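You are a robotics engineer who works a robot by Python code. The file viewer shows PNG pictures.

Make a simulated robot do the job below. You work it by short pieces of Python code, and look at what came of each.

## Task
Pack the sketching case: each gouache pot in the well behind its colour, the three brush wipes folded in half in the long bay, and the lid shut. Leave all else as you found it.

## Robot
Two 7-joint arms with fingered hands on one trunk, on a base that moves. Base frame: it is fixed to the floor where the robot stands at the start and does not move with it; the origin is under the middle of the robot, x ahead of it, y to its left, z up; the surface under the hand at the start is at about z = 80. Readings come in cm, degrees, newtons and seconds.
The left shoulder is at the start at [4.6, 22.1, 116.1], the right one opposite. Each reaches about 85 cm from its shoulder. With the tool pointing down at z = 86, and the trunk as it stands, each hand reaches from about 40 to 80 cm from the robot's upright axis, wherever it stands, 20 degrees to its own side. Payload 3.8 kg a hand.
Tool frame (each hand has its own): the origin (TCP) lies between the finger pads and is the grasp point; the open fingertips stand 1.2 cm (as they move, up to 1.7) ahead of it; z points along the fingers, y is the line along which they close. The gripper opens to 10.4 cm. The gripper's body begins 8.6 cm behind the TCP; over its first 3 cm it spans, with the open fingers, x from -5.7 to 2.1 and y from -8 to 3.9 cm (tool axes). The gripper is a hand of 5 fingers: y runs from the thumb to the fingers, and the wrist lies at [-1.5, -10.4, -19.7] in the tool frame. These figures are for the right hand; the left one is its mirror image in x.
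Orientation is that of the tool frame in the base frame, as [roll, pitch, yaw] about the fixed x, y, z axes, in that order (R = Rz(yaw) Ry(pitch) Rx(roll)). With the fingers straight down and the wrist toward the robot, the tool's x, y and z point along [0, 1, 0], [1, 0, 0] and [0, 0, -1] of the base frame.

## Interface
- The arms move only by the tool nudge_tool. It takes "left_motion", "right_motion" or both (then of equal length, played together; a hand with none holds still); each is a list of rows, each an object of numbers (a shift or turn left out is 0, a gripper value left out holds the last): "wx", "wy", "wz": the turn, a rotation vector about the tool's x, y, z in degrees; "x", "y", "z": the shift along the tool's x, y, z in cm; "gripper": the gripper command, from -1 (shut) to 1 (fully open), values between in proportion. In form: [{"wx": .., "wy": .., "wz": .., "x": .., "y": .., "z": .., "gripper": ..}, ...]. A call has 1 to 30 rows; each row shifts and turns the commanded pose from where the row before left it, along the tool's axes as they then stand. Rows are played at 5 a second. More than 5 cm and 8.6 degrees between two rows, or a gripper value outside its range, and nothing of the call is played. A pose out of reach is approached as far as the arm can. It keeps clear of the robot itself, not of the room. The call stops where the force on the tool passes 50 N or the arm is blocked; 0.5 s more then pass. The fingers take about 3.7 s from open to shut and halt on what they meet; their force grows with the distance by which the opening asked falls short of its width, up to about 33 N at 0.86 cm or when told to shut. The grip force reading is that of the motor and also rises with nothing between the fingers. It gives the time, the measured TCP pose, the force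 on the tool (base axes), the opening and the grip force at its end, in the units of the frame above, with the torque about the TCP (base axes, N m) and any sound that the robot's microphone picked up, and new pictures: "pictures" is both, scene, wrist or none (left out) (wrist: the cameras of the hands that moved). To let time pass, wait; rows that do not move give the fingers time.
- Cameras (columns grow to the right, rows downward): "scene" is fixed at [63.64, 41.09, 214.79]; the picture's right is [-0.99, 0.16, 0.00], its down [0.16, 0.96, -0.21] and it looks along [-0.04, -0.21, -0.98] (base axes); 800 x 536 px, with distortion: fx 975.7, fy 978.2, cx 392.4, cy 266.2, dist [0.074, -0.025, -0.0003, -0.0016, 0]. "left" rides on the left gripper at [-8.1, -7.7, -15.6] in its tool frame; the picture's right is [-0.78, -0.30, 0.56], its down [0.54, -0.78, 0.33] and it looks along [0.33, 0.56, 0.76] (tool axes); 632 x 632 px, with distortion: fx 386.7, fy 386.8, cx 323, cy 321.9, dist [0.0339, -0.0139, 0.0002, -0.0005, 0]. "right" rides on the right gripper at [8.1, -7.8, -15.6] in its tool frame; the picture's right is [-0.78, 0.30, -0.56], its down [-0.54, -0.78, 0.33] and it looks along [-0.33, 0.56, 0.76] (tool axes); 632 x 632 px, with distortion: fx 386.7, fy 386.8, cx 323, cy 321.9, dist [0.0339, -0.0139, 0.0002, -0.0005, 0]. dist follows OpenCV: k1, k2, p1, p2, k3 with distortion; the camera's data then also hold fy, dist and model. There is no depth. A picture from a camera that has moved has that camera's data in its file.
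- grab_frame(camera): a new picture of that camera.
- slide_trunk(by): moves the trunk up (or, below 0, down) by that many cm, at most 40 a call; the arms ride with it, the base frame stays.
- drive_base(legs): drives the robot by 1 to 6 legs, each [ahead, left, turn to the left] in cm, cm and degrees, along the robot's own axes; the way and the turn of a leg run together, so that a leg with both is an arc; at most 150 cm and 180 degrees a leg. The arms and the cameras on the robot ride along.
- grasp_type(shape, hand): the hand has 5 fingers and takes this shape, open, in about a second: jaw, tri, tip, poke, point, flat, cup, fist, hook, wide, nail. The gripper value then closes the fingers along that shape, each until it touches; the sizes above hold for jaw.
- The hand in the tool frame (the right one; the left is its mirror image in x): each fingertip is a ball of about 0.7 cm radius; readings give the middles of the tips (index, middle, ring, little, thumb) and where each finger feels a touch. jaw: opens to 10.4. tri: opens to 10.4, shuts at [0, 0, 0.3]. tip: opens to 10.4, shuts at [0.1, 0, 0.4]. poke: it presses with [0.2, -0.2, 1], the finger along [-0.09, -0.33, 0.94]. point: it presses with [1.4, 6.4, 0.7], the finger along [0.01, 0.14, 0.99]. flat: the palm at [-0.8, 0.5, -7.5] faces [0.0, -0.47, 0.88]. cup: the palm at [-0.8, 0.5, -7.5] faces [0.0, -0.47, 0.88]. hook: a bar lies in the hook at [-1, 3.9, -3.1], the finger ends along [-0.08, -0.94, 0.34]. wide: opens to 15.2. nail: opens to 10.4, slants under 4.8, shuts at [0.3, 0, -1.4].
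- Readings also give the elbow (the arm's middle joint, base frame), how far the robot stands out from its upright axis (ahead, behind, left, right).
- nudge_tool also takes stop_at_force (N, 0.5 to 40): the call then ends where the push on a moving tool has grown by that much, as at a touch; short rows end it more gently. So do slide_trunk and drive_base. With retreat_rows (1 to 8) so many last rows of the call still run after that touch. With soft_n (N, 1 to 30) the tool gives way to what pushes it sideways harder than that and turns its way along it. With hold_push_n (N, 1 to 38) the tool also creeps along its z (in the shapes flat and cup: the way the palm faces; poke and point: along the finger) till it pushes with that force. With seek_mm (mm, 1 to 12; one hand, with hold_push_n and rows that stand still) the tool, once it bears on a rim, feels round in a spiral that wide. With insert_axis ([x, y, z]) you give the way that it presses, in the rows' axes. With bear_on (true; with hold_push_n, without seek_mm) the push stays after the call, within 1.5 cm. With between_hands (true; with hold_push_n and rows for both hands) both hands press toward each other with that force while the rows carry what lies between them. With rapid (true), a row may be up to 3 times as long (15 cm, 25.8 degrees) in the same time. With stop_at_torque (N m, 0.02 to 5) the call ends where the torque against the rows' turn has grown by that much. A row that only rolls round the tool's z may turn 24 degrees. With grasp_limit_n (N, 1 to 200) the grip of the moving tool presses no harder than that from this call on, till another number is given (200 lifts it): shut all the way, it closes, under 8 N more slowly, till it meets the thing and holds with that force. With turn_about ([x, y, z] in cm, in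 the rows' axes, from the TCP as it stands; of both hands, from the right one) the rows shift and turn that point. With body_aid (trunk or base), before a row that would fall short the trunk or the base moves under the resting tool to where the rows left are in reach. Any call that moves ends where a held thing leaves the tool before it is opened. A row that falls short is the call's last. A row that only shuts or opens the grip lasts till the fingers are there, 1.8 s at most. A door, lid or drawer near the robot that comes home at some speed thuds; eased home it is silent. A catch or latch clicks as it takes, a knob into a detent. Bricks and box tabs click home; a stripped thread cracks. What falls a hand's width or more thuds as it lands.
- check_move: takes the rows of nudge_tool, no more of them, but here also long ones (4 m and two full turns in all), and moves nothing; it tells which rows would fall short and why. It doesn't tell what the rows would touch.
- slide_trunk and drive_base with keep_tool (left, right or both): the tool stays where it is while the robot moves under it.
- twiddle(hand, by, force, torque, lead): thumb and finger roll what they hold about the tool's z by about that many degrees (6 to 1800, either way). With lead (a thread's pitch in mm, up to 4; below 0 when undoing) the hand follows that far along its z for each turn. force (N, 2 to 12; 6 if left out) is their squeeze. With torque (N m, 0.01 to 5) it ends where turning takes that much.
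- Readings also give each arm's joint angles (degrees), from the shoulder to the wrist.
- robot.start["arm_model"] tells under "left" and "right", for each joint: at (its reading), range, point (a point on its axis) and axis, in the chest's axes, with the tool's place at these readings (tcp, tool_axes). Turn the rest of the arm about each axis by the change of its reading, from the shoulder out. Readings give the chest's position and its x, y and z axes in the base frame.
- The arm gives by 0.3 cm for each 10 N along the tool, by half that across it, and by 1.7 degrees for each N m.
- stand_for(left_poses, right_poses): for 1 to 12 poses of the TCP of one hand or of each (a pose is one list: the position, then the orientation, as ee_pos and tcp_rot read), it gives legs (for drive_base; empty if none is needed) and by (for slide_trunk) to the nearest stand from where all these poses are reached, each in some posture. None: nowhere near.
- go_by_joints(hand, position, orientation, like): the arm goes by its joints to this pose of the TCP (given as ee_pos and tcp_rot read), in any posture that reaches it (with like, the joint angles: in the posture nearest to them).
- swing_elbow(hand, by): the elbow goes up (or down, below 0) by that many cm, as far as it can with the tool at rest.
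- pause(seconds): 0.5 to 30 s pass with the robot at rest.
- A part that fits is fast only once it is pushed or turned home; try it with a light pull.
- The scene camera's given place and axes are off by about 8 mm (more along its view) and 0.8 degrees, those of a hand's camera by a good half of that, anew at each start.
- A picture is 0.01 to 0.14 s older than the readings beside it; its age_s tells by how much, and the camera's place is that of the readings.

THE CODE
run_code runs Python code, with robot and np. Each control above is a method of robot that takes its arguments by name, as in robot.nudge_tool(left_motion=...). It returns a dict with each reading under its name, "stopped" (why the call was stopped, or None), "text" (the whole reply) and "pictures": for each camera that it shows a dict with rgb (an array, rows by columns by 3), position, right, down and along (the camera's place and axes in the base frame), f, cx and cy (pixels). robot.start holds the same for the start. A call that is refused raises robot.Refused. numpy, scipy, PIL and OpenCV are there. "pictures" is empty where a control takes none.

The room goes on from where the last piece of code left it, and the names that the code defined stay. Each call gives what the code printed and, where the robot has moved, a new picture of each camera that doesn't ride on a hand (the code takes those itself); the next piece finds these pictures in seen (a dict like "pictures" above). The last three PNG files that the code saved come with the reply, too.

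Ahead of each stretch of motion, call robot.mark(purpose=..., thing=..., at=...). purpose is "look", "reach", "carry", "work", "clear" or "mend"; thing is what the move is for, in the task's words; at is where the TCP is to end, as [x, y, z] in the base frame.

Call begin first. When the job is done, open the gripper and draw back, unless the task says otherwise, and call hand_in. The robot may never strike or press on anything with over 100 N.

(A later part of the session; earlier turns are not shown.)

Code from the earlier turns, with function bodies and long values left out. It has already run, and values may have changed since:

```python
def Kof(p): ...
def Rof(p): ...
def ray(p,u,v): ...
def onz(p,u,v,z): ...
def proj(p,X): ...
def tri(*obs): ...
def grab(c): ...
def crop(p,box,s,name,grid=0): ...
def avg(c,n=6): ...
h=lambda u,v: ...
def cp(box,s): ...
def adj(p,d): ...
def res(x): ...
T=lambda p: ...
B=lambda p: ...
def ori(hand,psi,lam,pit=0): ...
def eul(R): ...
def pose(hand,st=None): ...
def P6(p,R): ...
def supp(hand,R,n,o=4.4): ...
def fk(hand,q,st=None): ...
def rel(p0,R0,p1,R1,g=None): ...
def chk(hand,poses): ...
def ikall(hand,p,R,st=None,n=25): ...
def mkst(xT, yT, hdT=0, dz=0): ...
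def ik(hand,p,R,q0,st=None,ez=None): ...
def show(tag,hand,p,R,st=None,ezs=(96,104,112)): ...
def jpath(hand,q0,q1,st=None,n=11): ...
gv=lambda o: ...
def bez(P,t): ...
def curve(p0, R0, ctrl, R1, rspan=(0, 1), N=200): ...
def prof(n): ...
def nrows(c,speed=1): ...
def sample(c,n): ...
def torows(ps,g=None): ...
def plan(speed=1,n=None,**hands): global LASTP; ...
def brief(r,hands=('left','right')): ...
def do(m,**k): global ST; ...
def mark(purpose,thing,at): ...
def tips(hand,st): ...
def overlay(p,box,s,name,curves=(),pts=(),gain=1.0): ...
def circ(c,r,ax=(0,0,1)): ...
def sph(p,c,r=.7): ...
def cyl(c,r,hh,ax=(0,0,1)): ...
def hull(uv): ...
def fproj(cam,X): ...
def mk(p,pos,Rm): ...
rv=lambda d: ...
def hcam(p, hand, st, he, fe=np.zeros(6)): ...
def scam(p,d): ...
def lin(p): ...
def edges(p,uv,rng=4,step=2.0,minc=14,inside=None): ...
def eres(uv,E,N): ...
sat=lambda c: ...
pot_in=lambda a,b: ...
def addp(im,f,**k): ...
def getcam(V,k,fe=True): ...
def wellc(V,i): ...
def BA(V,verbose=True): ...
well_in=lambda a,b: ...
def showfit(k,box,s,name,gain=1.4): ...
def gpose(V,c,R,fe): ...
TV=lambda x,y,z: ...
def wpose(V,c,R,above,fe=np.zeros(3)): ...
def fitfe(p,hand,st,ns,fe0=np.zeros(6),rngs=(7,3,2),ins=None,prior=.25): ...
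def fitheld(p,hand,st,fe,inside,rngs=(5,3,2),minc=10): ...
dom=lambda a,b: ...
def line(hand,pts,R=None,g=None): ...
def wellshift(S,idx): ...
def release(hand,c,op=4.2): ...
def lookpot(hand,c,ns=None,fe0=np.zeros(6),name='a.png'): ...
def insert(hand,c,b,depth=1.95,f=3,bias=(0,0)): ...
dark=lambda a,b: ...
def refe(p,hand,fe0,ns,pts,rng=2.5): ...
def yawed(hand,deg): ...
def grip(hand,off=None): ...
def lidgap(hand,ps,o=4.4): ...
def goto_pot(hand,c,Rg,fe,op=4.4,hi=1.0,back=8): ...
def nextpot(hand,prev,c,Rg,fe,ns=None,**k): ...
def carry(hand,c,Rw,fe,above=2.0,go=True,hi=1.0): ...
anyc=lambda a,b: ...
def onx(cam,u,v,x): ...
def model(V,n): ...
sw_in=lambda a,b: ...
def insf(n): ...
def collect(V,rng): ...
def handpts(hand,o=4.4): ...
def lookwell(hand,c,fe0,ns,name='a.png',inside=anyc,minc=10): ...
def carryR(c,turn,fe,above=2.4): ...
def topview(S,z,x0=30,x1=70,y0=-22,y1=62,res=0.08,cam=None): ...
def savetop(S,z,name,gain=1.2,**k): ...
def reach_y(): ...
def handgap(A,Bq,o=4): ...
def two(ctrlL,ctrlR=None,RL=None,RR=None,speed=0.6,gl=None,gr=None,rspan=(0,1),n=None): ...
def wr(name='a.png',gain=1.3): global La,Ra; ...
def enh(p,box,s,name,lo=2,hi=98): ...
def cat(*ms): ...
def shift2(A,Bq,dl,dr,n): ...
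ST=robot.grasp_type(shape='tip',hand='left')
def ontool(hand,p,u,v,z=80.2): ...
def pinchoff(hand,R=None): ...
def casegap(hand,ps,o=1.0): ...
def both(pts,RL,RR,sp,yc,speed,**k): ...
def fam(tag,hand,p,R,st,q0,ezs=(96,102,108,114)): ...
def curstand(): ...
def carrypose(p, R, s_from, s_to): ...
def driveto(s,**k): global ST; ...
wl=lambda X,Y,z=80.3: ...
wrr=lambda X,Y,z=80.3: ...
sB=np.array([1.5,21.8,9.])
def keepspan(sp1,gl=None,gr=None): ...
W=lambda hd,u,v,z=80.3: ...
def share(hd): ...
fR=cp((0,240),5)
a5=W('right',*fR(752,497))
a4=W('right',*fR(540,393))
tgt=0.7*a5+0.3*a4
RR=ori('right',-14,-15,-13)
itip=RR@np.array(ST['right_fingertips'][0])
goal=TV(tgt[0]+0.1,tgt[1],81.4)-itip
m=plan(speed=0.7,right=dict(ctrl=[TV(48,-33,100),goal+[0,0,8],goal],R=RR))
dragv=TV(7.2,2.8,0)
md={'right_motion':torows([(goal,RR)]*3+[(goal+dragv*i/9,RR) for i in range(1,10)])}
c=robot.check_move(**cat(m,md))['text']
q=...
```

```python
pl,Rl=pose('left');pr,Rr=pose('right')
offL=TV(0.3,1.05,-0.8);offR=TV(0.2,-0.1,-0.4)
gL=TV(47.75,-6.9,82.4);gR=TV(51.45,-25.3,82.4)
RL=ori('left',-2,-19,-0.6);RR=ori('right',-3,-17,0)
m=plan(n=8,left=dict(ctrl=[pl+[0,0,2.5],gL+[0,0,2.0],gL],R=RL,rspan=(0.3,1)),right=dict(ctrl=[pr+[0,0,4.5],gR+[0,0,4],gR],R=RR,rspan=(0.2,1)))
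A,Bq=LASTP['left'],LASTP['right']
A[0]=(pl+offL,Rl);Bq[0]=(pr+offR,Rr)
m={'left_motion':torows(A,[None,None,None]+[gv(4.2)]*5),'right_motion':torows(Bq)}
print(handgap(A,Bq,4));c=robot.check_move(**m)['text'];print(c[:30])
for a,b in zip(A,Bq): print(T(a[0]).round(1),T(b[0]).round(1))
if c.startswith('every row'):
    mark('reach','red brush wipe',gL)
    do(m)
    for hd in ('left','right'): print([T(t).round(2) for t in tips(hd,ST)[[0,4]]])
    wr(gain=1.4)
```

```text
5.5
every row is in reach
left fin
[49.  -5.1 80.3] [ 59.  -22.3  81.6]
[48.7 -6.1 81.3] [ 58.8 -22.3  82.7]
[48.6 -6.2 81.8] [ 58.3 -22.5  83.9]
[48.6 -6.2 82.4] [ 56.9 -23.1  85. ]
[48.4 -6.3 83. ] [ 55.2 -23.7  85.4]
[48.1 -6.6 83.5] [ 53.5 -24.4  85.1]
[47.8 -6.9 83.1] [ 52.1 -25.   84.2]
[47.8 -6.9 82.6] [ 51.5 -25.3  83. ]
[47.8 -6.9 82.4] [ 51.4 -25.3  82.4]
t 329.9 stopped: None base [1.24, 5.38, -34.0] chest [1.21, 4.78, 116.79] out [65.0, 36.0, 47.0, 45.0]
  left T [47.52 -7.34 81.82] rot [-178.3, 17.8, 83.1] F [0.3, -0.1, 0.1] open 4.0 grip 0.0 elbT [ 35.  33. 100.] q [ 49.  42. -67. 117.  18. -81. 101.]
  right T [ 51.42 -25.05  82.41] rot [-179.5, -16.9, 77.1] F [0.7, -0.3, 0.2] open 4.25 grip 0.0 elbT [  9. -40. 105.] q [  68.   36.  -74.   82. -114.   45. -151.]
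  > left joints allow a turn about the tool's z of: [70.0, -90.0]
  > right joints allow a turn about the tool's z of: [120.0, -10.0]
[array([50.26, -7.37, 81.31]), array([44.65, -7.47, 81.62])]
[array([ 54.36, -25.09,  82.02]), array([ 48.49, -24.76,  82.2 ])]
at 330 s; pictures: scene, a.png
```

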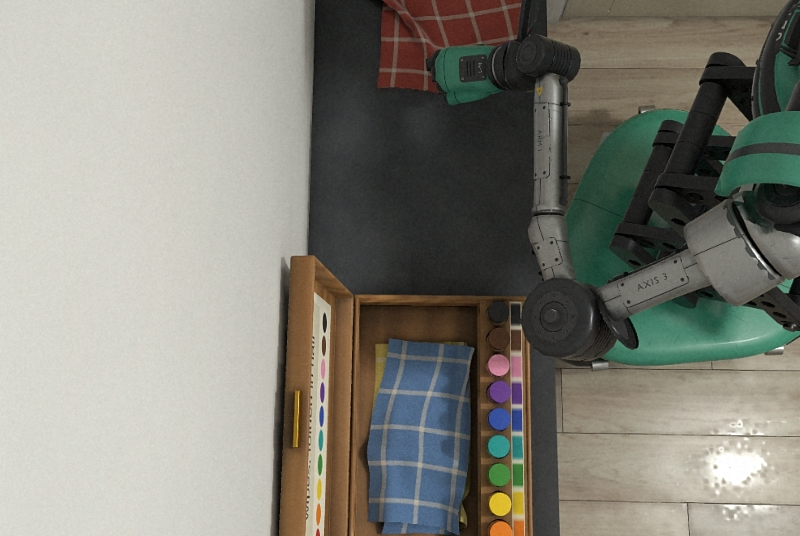

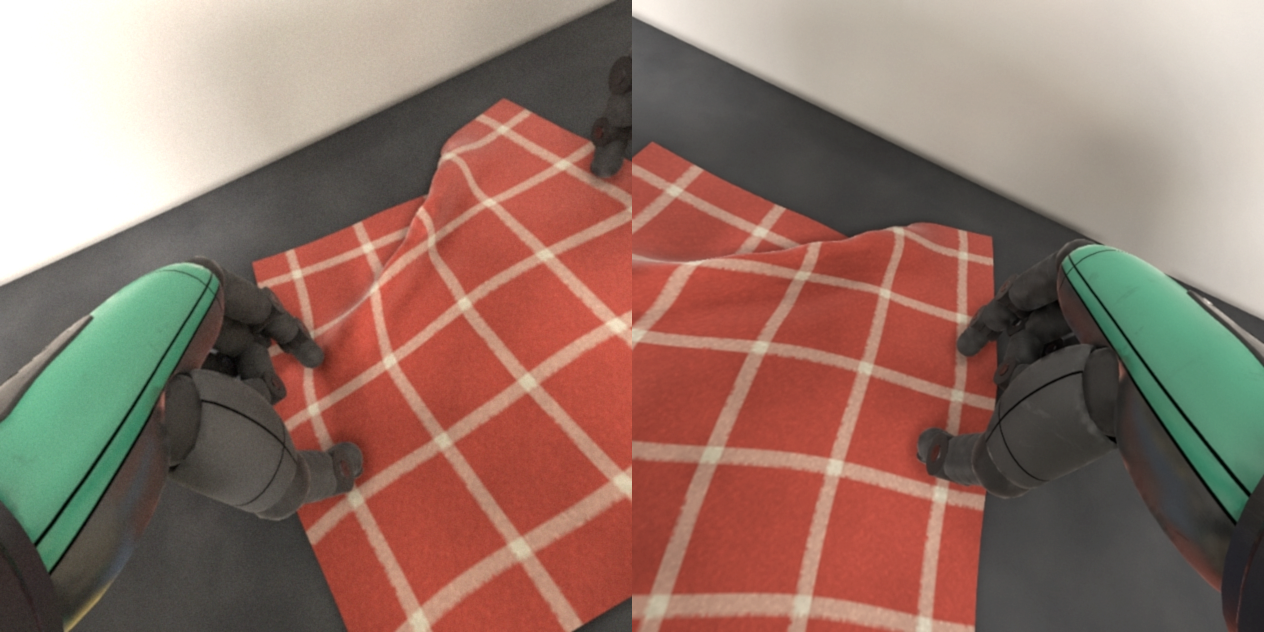

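```python
cl=W('left',315,410);cl2=W('left',390,360);cr=W('right',326,396);cr2=W('right',233,368);print(cl,cl2,cr,cr2)
xl=np.interp(7.3,[-cl[1],-cl2[1]],[cl[0],cl2[0]]);xr=np.interp(25.0,[-cr2[1],-cr[1]],[cr2[0],cr[0]])
gL=TV(xl+0.05,-7.05,81.65);gR=TV(xr-0.1,-25.3,81.8);print(T(gL),T(gR))
m={**line('left',[gL],R=ori('left',-2,-20,-0.6)),**line('right',[gR],R=ori('right',-3,-17,0))}
mark('reach','red brush wipe',gL-[0,0,0.4])
do(m)
do({'left_motion':[{}]*5,'right_motion':[{}]*5},hold_push_n=14)
print(share('left'),share('right'))
```

```text
[47.82 -6.58 80.2 ] [ 48.9  -11.25  80.2 ] [ 51.87 -25.82  80.37] [ 51.49 -20.7   80.37]
[48.04 -7.05 81.65] [ 51.71 -25.3   81.8 ]
t 330.5 stopped: None base [1.24, 5.38, -34.0] chest [1.24, 4.8, 116.79] out [66.0, 36.0, 48.0, 45.0]
  left T [47.98 -7.01 81.64] rot [-179.6, 19.8, 82.2] F [0.4, -0.2, 0.3] open 4.0 grip 0.0 elbT [ 35.  34. 100.] q [ 48.  44. -67. 118.  16. -78. 102.]
  right T [ 51.65 -25.35  81.8 ] rot [-179.9, -17.0, 77.2] F [0.6, -0.2, -0.2] open 4.25 grip 0.1 elbT [  9. -40. 105.] q [  68.   36.  -74.   81. -113.   44. -152.]
  > left joints allow a turn about the tool's z of: [70.0, -90.0]
  > right joints allow a turn about the tool's z of: [110.0, -10.0]
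t 332.0 stopped: None base [1.24, 5.37, -34.0] chest [1.01, 4.9, 116.82] out [65.0, 36.0, 47.0, 44.0]
  left T [47.94 -7.29 81.17] rot [-179.6, 19.8, 82.3] F [0.8, 2.3, 11.6] open 4.28 grip 0.0 elbT [ 35.  33. 100.] q [ 48.  43. -67. 117.  15. -77. 102.]
  right T [ 51.74 -25.16  81.48] rot [179.7, -16.8, 77.3] F [-1.2, -4.8, 13.0] open 4.35 grip 0.0 elbT [  9. -39. 104.] q [  67.   36.  -74.   80. -114.   44. -152.]
  > left_mean force: [0.62, 2.87, 9.76]
  > left_touch: [[0.5, 2.93, 1.07], -, -, -, [0.72, -3.07, 1.11]]
  > right_mean force: [-0.58, -3.82, 10.16]
  > right_touch: [-, -, -, -, [-0.64, -3.19, 1.12]]
  > left joints allow a turn about the tool's z of: [70.0, -90.0]
  > right joints allow a turn about the tool's z of: [110.0, -10.0]
(-0.61, array([ -1.7,   0.4, -11.7]), array([0.07, 0.04, 0.11])) (-1.02, array([ -1. ,  -0. , -13.9]), array([ 0.14, -0.03,  0.  ]))
at 332 s; pictures: scene
```

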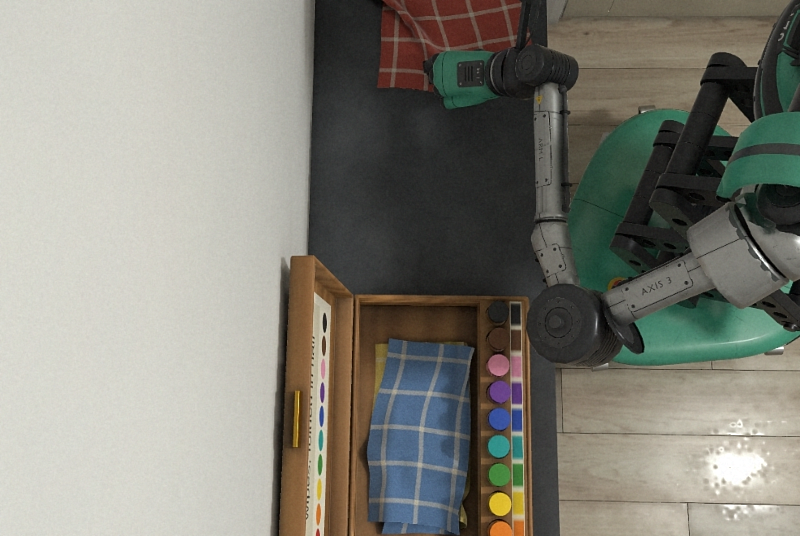

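```python
do({'left_motion':[{'gripper':-1}],'right_motion':[{'gripper':-1}]},hold_push_n=14,grasp_limit_n=15)
for hd in ('left','right'):
    tp=np.array(ST[hd+'_fingertips']);print(tp[[0,4]],np.linalg.norm(tp[0]-tp[4]))
wr(gain=1.4)
```

```text
t 335.6 stopped: None base [1.24, 5.38, -33.9] chest [0.92, 4.96, 116.81] out [65.0, 36.0, 47.0, 44.0]
  left T [47.75 -7.55 81.01] rot [-179.6, 20.1, 82.3] F [-4.2, 1.5, 16.6] open 1.1 grip 15.2 elbT [35. 33. 99.] q [ 47.  43. -67. 116.  15. -77. 102.]
  right T [ 51.48 -24.87  81.13] rot [179.8, -16.9, 77.4] F [1.8, -1.1, 4.3] open 2.2 grip 14.9 elbT [  9. -39. 104.] q [  67.   36.  -74.   81. -114.   43. -152.]
  > left_touch: [-, -, -, -, [0.2, -1.25, 1.01]]
  > left joints allow a turn about the tool's z of: [70.0, -90.0]
  > right joints allow a turn about the tool's z of: [110.0, -10.0]
[[-0.25  0.51  0.13]
 [-0.22 -1.06  0.25]] 1.5748650735856708
[[ 0.17  0.99  0.07]
 [ 0.21 -0.46 -0.08]] 1.458286665919976
at 336 s; pictures: scene, a.png
```

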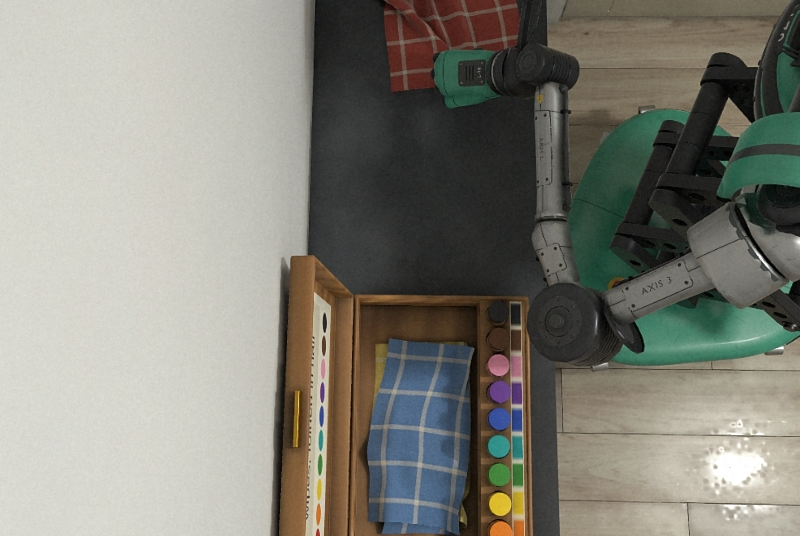

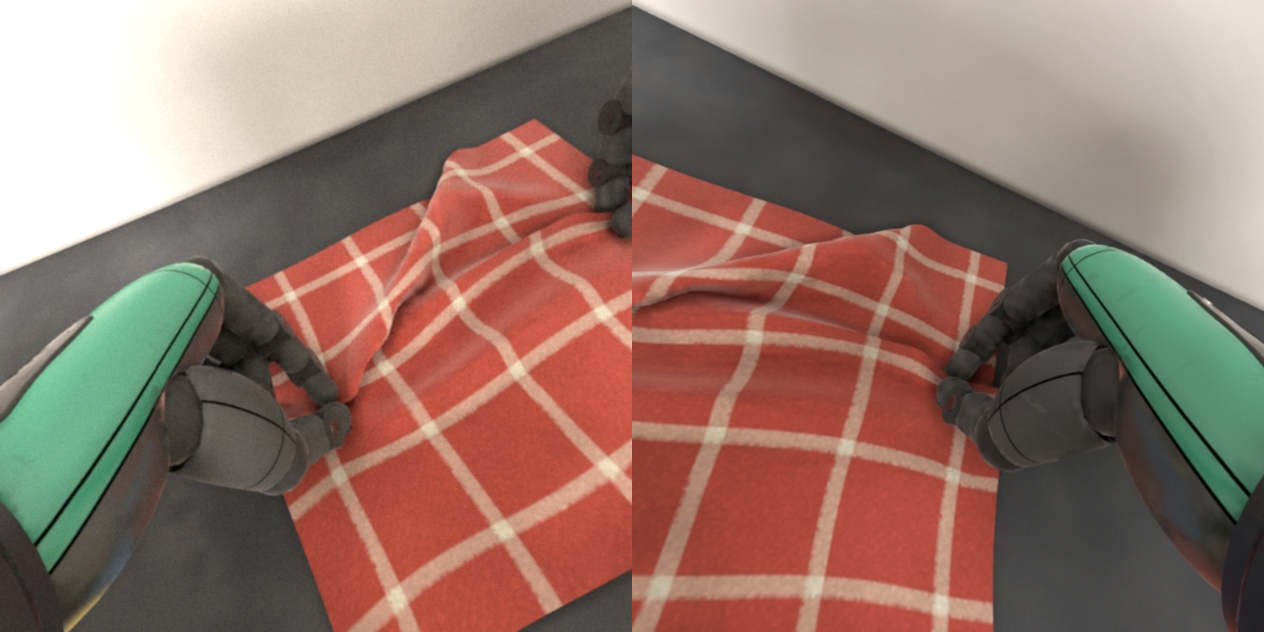

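```python
pl=pose('left')[0];pr=pose('right')[0]
zs=[0.5,1.1,1.8,2.6,3.5,4.5,5.6]
m={**line('left',[pl+TV(0.3*z/5.6,-0.1*z/5.6,z*1.1) for z in zs]),**line('right',[pr+TV(-0.5*z/5.6,0.0,z) for z in zs])}
mark('work','red brush wipe',pl+[0,0,5.6])
do(m)
for hd in ('left','right'):
    tp=np.array(ST[hd+'_fingertips']);print(tp[[0,4]],np.linalg.norm(tp[0]-tp[4]))
wr(gain=1.4)
```

```text
t 337.3 stopped: stopped in row 5 (left hand): the held thing left the tool; the commanded pose is now the measured one base [1.24, 5.38, -34.0] chest [1.22, 4.78, 116.81] out [65.0, 36.0, 47.0, 45.0]
  left T [48.22 -7.7  83.59] rot [-179.4, 19.8, 82.5] F [0.3, 0.0, 0.1] open 0.0 grip 3.1 elbT [ 35.  33. 100.] q [ 49.  43. -65. 118.  18. -81. 100.]
  right T [ 51.45 -24.98  83.67] rot [180.0, -16.9, 77.3] F [0.4, -0.5, -0.5] open 1.43 grip 6.4 elbT [  9. -40. 105.] q [  69.   37.  -74.   84. -114.   46. -150.]
  > left joints allow a turn about the tool's z of: [70.0, -90.0]
  > right joints allow a turn about the tool's z of: [120.0, -10.0]
  > stopped in row 5 (left hand): the held thing left the tool; the commanded pose is now the measured one
[[-0.09  0.59  0.53]
 [ 0.2  -0.66  0.36]] 1.2944110629935144
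[[ 0.09  1.03  0.21]
 [ 0.08 -0.36  0.11]] 1.3936283579204323
at 338 s; pictures: scene, a.png
```

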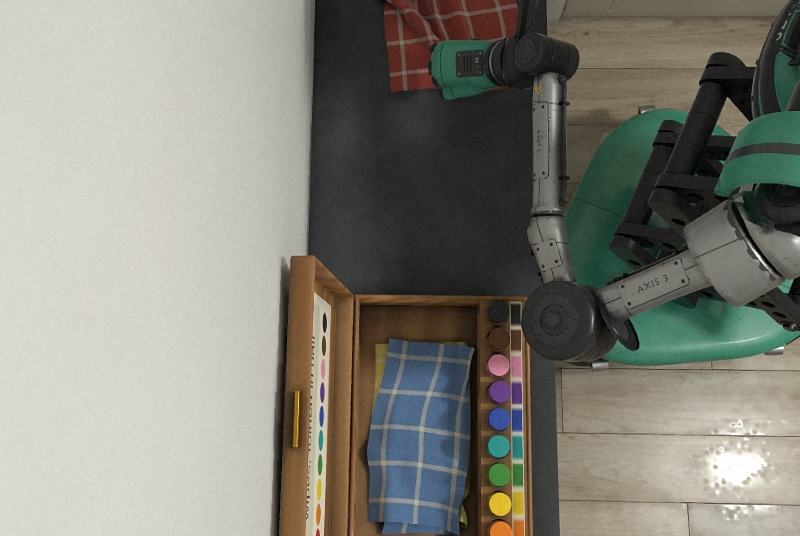

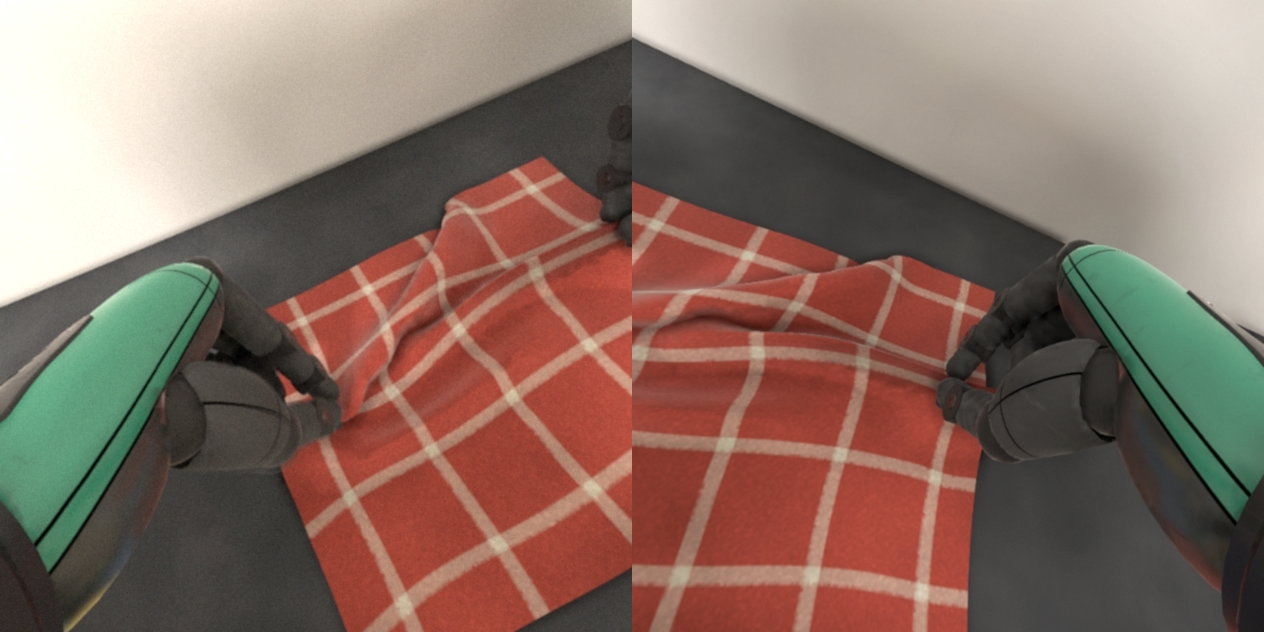

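```python
La=avg('left',8)
overlay(La,(250,280,480,540),4.5,'b.png',gain=1.4)
for nm,q in dict(D1=(347,496),D2=(432,450),B1=(318,372),A1=(299,320),E1=(403,607),C2=(392,393)).items(): print(nm,W('left',*q))
S=avg('scene',4)
savetop(S,80.3,'c.png',x0=30,x1=66,y0=-22,y1=10,res=0.04,gain=1.5)
```

```text
D1 [44.41 -7.06 80.2 ]
D2 [ 45.08 -11.92  80.2 ]
B1 [51.49 -7.49 80.2 ]
A1 [55.6 -7.3 80.2]
E1 [39.51 -8.05 80.2 ]
C2 [ 48.62 -11.15  80.2 ]
at 338 s; pictures: b.png, c.png
```

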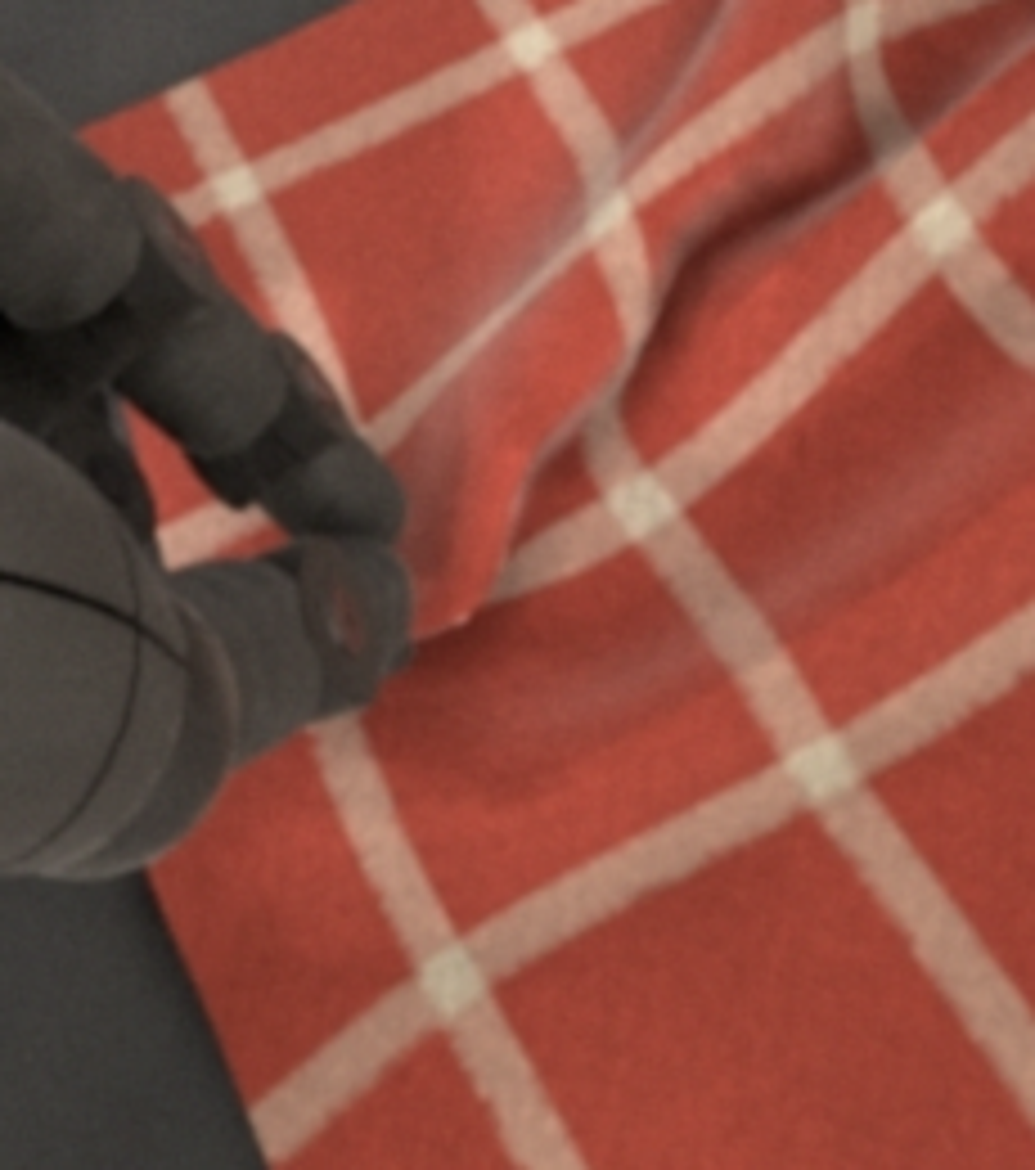

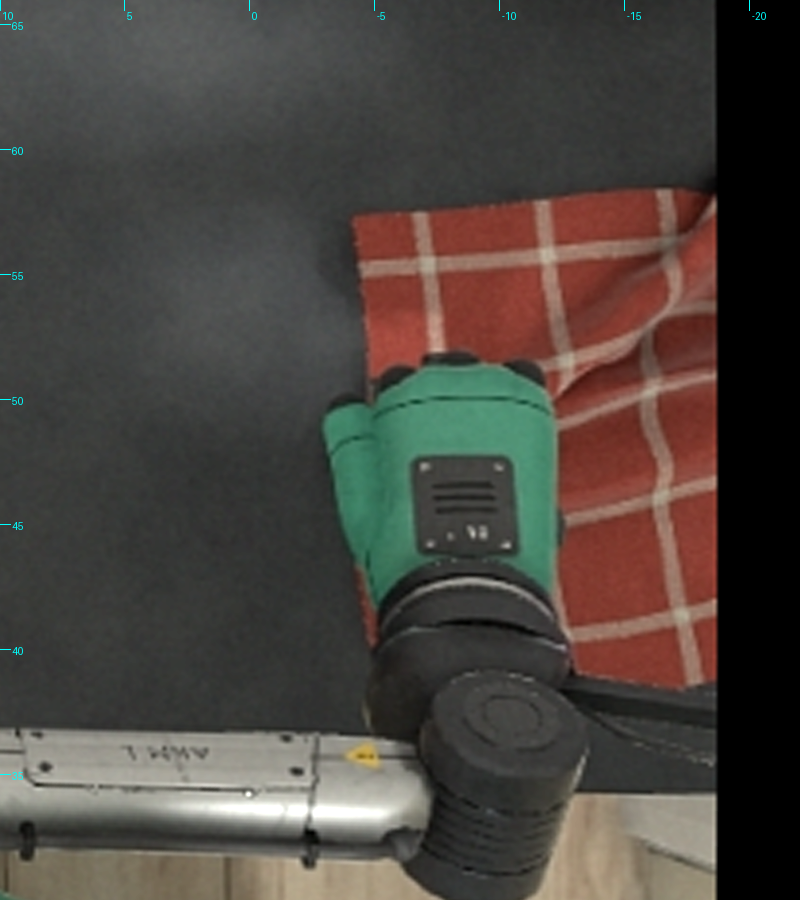

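```python
gL=TV(47.6,-7.0,81.75)
m=plan(n=4,left=dict(ctrl=[TV(47.7,-7.1,84.2),gL+[0,0,1.9]],R=ori('left',-2,-20,-0.6),g=gv(3.2)))
mark('mend','red brush wipe',gL-[0,0,0.5])
do(m)
print([T(t).round(2) for t in tips('left',ST)[[0,4]]])
wr(gain=1.4)
overlay(La,(250,280,480,540),4.5,'b.png',gain=1.4)
```

```text
t 339.0 stopped: None base [1.24, 5.38, -34.0] chest [1.23, 4.78, 116.81] out [65.0, 36.0, 48.0, 45.0]
  left T [47.57 -7.   83.66] rot [-179.4, 19.8, 82.5] F [0.4, -0.2, 0.4] open 3.15 grip 0.1 elbT [ 35.  34. 100.] q [ 48.  44. -65. 121.  17. -81. 101.]
  > left joints allow a turn about the tool's z of: [70.0, -90.0]
[array([49.84, -7.07, 83.26]), array([45.09, -7.28, 83.44])]
at 339 s; pictures: scene, a.png, b.png
```

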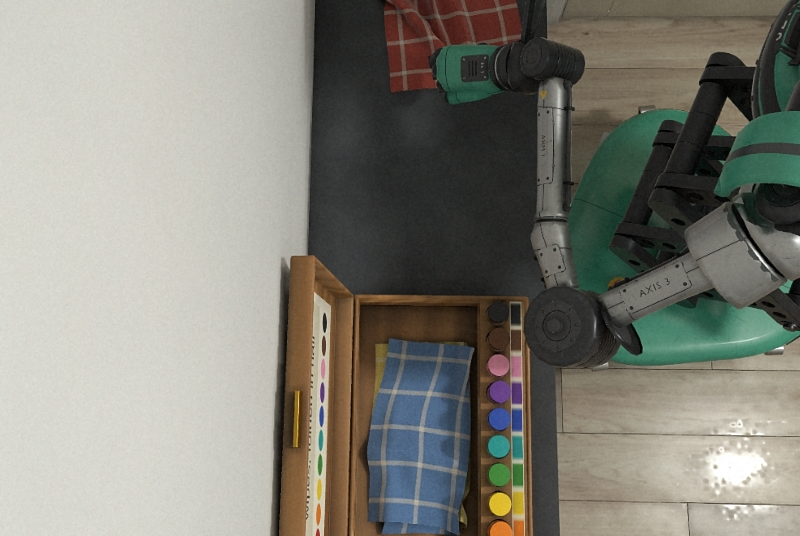

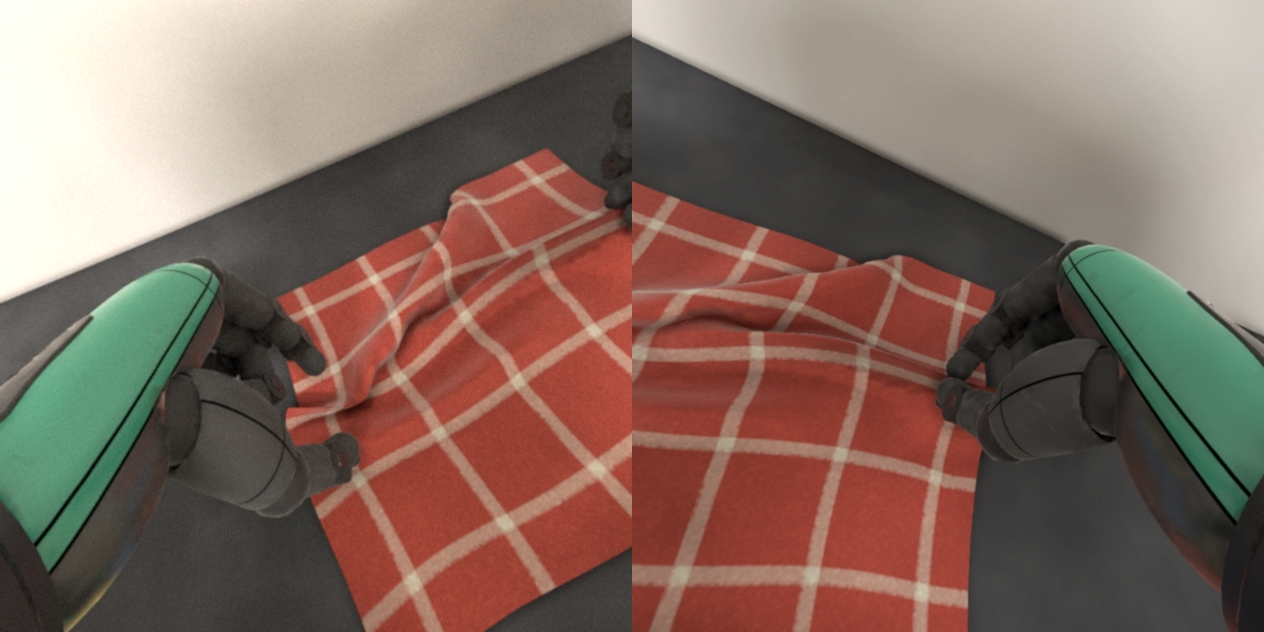

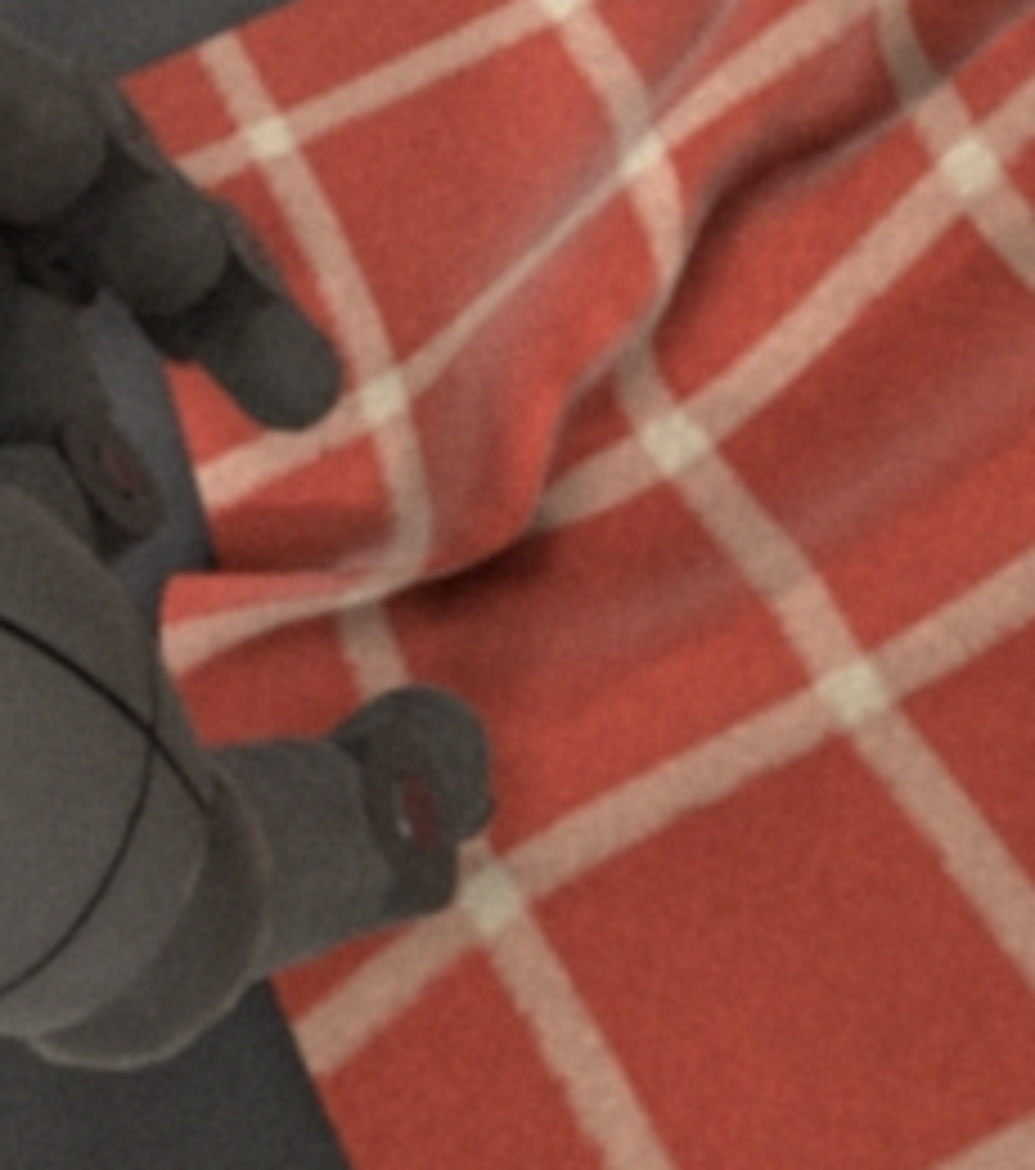

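```python
fL=cp((250,280),4.5)
b1=W('left',*fL(383,400),80.5);d1=W('left',*fL(490,897));print(b1,d1)
gL=TV((b1[0]+d1[0])/2+0.1,-6.9,81.65)
m=line('left',[(pose('left')[0]+gL)/2,gL])
mark('reach','red brush wipe',gL-[0,0,0.4])
do(m)
do({'left_motion':[{}]*4},hold_push_n=12)
print(share('left'))
do({'left_motion':[{'gripper':-1}]},hold_push_n=12,grasp_limit_n=15)
tp=np.array(ST['left_fingertips']);print(tp[[0,4]],np.linalg.norm(tp[0]-tp[4]))
wr(gain=1.4)
overlay(La,(250,280,480,540),4.5,'b.png',gain=1.4)
```

```text
[50.58 -7.83 80.4 ] [44.33 -7.16 80.2 ]
t 340.0 stopped: None base [1.24, 5.38, -34.0] chest [1.22, 4.78, 116.81] out [65.0, 36.0, 48.0, 45.0]
  left T [47.53 -6.92 81.59] rot [-179.4, 19.8, 82.5] F [0.4, 0.0, 0.1] open 3.15 grip 0.0 elbT [35. 34. 99.] q [ 46.  44. -66. 119.  15. -79. 101.]
  > left joints allow a turn about the tool's z of: [70.0, -90.0]
t 341.3 stopped: None base [1.24, 5.38, -34.0] chest [1.16, 4.87, 116.81] out [65.0, 36.0, 47.0, 45.0]
  left T [47.67 -7.08 81.19] rot [-179.8, 19.9, 82.6] F [0.2, 4.6, 10.4] open 3.3 grip 0.1 elbT [35. 33. 99.] q [ 46.  43. -66. 118.  14. -78. 102.]
  > left_mean force: [0.43, 3.18, 7.49]
  > left_touch: [-, -, -, -, [0.49, -2.58, 1.14]]
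  > right_mean force: [0.54, -0.37, -0.43]
  > left joints allow a turn about the tool's z of: [70.0, -90.0]
(0.1, array([  0.8,  -0.4, -11.3]), array([-0.01, -0.  , -0.02]))
t 342.9 stopped: None base [1.24, 5.37, -34.0] chest [1.16, 4.79, 116.81] out [65.0, 36.0, 47.0, 45.0]
  left T [47.6  -7.22 81.02] rot [-179.5, 19.9, 82.5] F [-0.5, 0.5, 6.2] open 1.35 grip 14.6 elbT [35. 33. 99.] q [ 46.  43. -66. 118.  14. -78. 102.]
  > left_touch: [-, -, -, -, [0.48, -1.16, 1.07]]
  > left joints allow a turn about the tool's z of: [70.0, -90.0]
[[-0.16  0.62  0.1 ]
 [-0.17 -1.    0.08]] 1.620154313638056
at 343 s; pictures: scene, a.png, b.png
```

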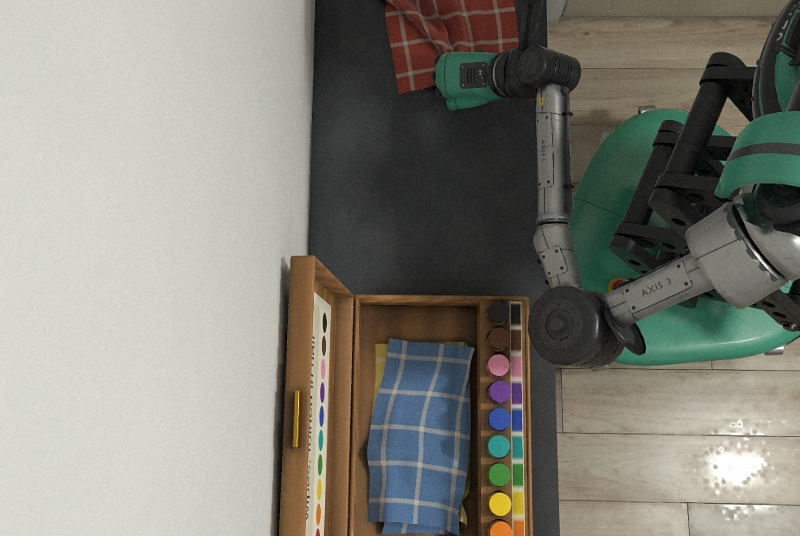

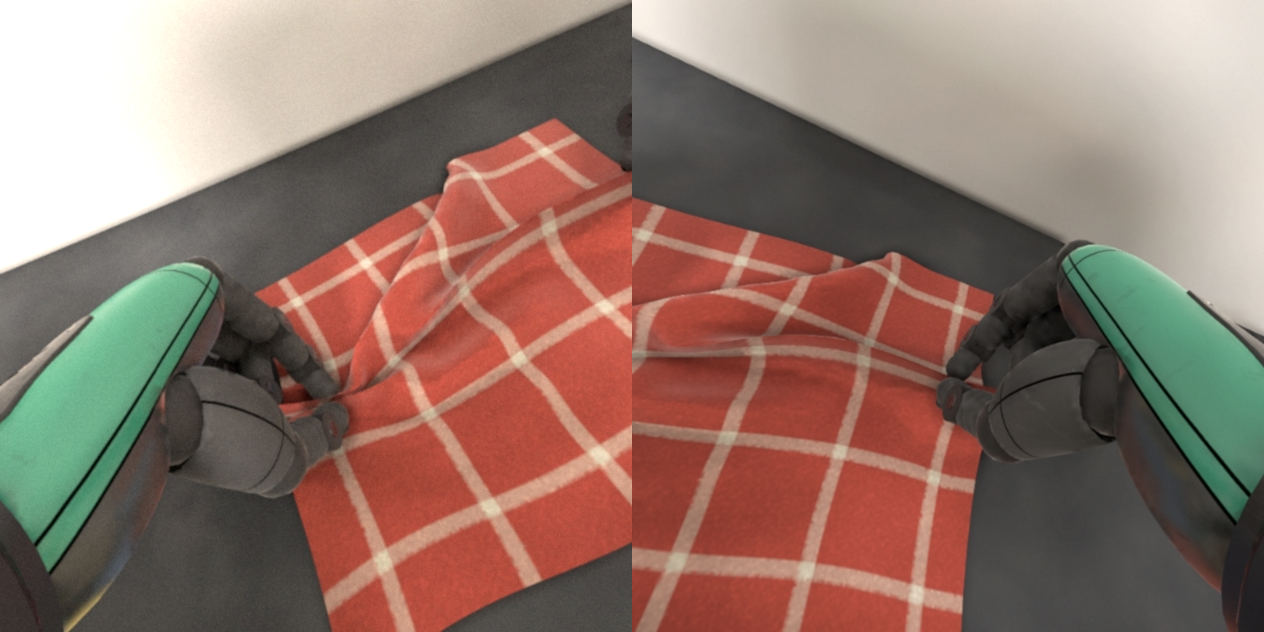

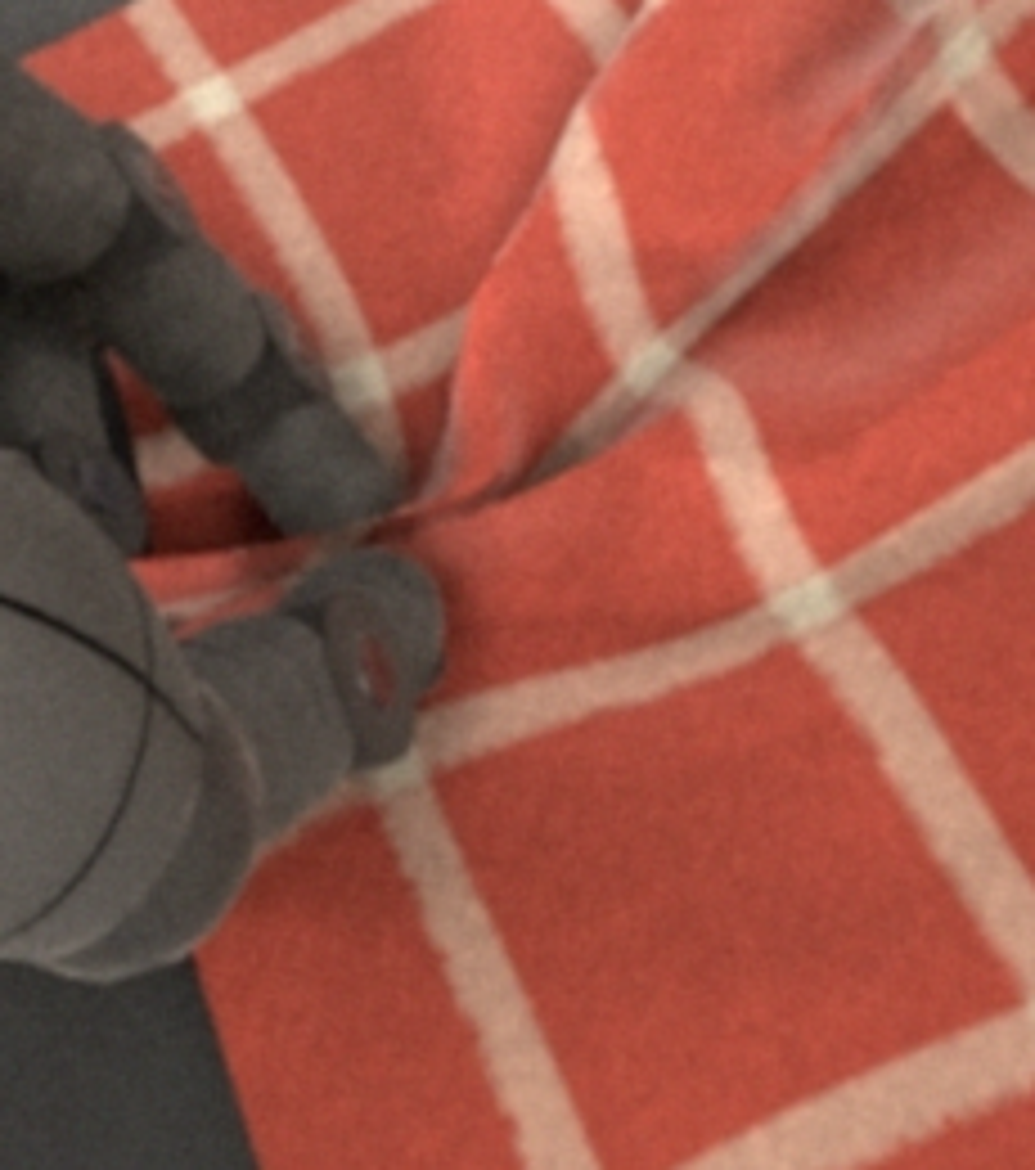

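```python
pl=pose('left')[0];pr=pose('right')[0]
zs=[0.5,1.1,1.8,2.6,3.5,4.5,5.6]
m={**line('left',[pl+TV(0.4*z/5.6,-0.1*z/5.6,z*1.1) for z in zs]),**line('right',[pr+TV(-0.6*z/5.6,0.0,z*0.55) for z in zs])}
mark('work','red brush wipe',pl+[0,0,5.6])
do(m)
for hd in ('left','right'):
    tp=np.array(ST[hd+'_fingertips']);print(tp[[0,4]],np.linalg.norm(tp[0]-tp[4]))
wr(gain=1.4)
```

```text
t 344.7 stopped: None base [1.24, 5.38, -34.0] chest [1.23, 4.75, 116.82] out [65.0, 36.0, 47.0, 46.0]
  left T [47.92 -7.28 86.83] rot [-179.4, 19.8, 82.5] F [0.2, 0.0, 0.1] open 0.95 grip 7.4 elbT [ 36.  33. 100.] q [ 50.  43. -61. 122.  21. -85.  98.]
  right T [ 50.84 -25.    86.76] rot [180.0, -16.9, 77.3] F [0.6, -0.1, -0.1] open 1.43 grip 6.6 elbT [  8. -41. 106.] q [  71.   39.  -72.   88. -113.   50. -149.]
  > left joints allow a turn about the tool's z of: [70.0, -80.0]
  > right joints allow a turn about the tool's z of: [120.0, -10.0]
[[-0.2   0.77  0.3 ]
 [-0.06 -0.9   0.18]] 1.6801488029338354
[[ 0.09  1.03  0.21]
 [ 0.08 -0.36  0.11]] 1.3936283579204323
at 345 s; pictures: scene, a.png
```

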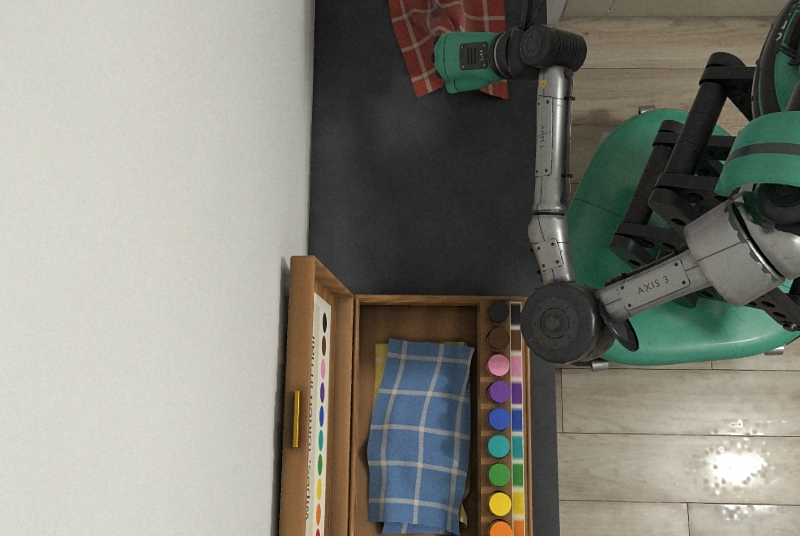

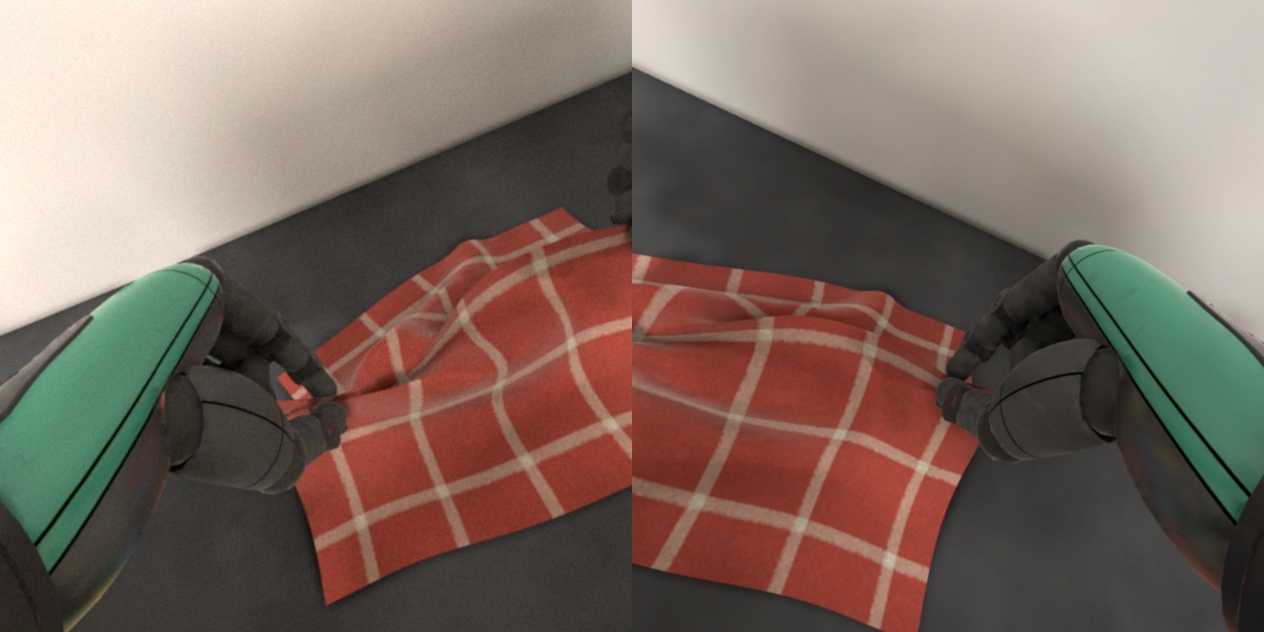

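```python
s0=curstand();sp=18.4
RLb=ori('left',0,-17,3);RRb=ori('right',3,-17,0)
pL,RL=carrypose(TV(50.5,45.4+sp/2,101.0)-pinchoff('left',RLb),RLb,sB,s0)
pR,RR=carrypose(TV(50.5,45.4-sp/2,101.0)-pinchoff('right',RRb),RRb,sB,s0)
pl=pose('left')[0];pr=pose('right')[0]
m=plan(speed=0.42,left=dict(ctrl=[pl+[0,0,9],pl+[0,0,15],pL],R=RL,rspan=(0.3,1)),right=dict(ctrl=[pr+[0,0,9],pr+[0,0,15],pR],R=RR,rspan=(0.3,1)))
m=keepspan(sp)
print(len(m['left_motion']),handgap(LASTP['left'],LASTP['right'],0))
gaps=[]
for u in np.linspace(0,1,9):
    s=s0+(sB-s0)*u+[1.3*4*u*(1-u),0,0]
    a=carrypose(pL,RL,s0,s);b=carrypose(pR,RR,s0,s);gaps.append(lidgap('left',[a],0));print(T(a[0]).round(1),T(b[0]).round(1),gaps[-1])
c=robot.check_move(**m)['text'];print(c[:30])
if c.startswith('every row') and min(gaps)>1.5:
    mark('carry','red brush wipe',pL)
    do(m)
    for hd in ('left','right'):
        tp=np.array(ST[hd+'_fingertips']);print(tp[[0,4]],np.linalg.norm(tp[0]-tp[4]))
    wr(gain=1.3)
```

```text
17 4.9
[ 59.4   6.1 101.2] [ 48.8  -9.4 101.1] 11.7
[ 60.   12.4 101.2] [ 50.5  -3.8 101.1] 7.3
[ 60.   18.7 101.2] [ 51.7   1.9 101.1] 1.7
[ 59.6  25.  101.2] [ 52.5   7.6 101.1] 0.4
[ 58.7  31.2 101.2] [ 52.9  13.3 101.1] 1.5
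[ 57.3  37.3 101.2] [ 52.9  19.1 101.1] 3.0
[ 55.5  43.3 101.2] [ 52.4  24.8 101.1] 4.8
[ 53.2  49.1 101.2] [ 51.5  30.4 101.1] 7.1
[ 50.6  54.8 101.2] [ 50.2  36.1 101.1] 9.8
every row is in reach
left fin
at 345 s; pictures: scene
```

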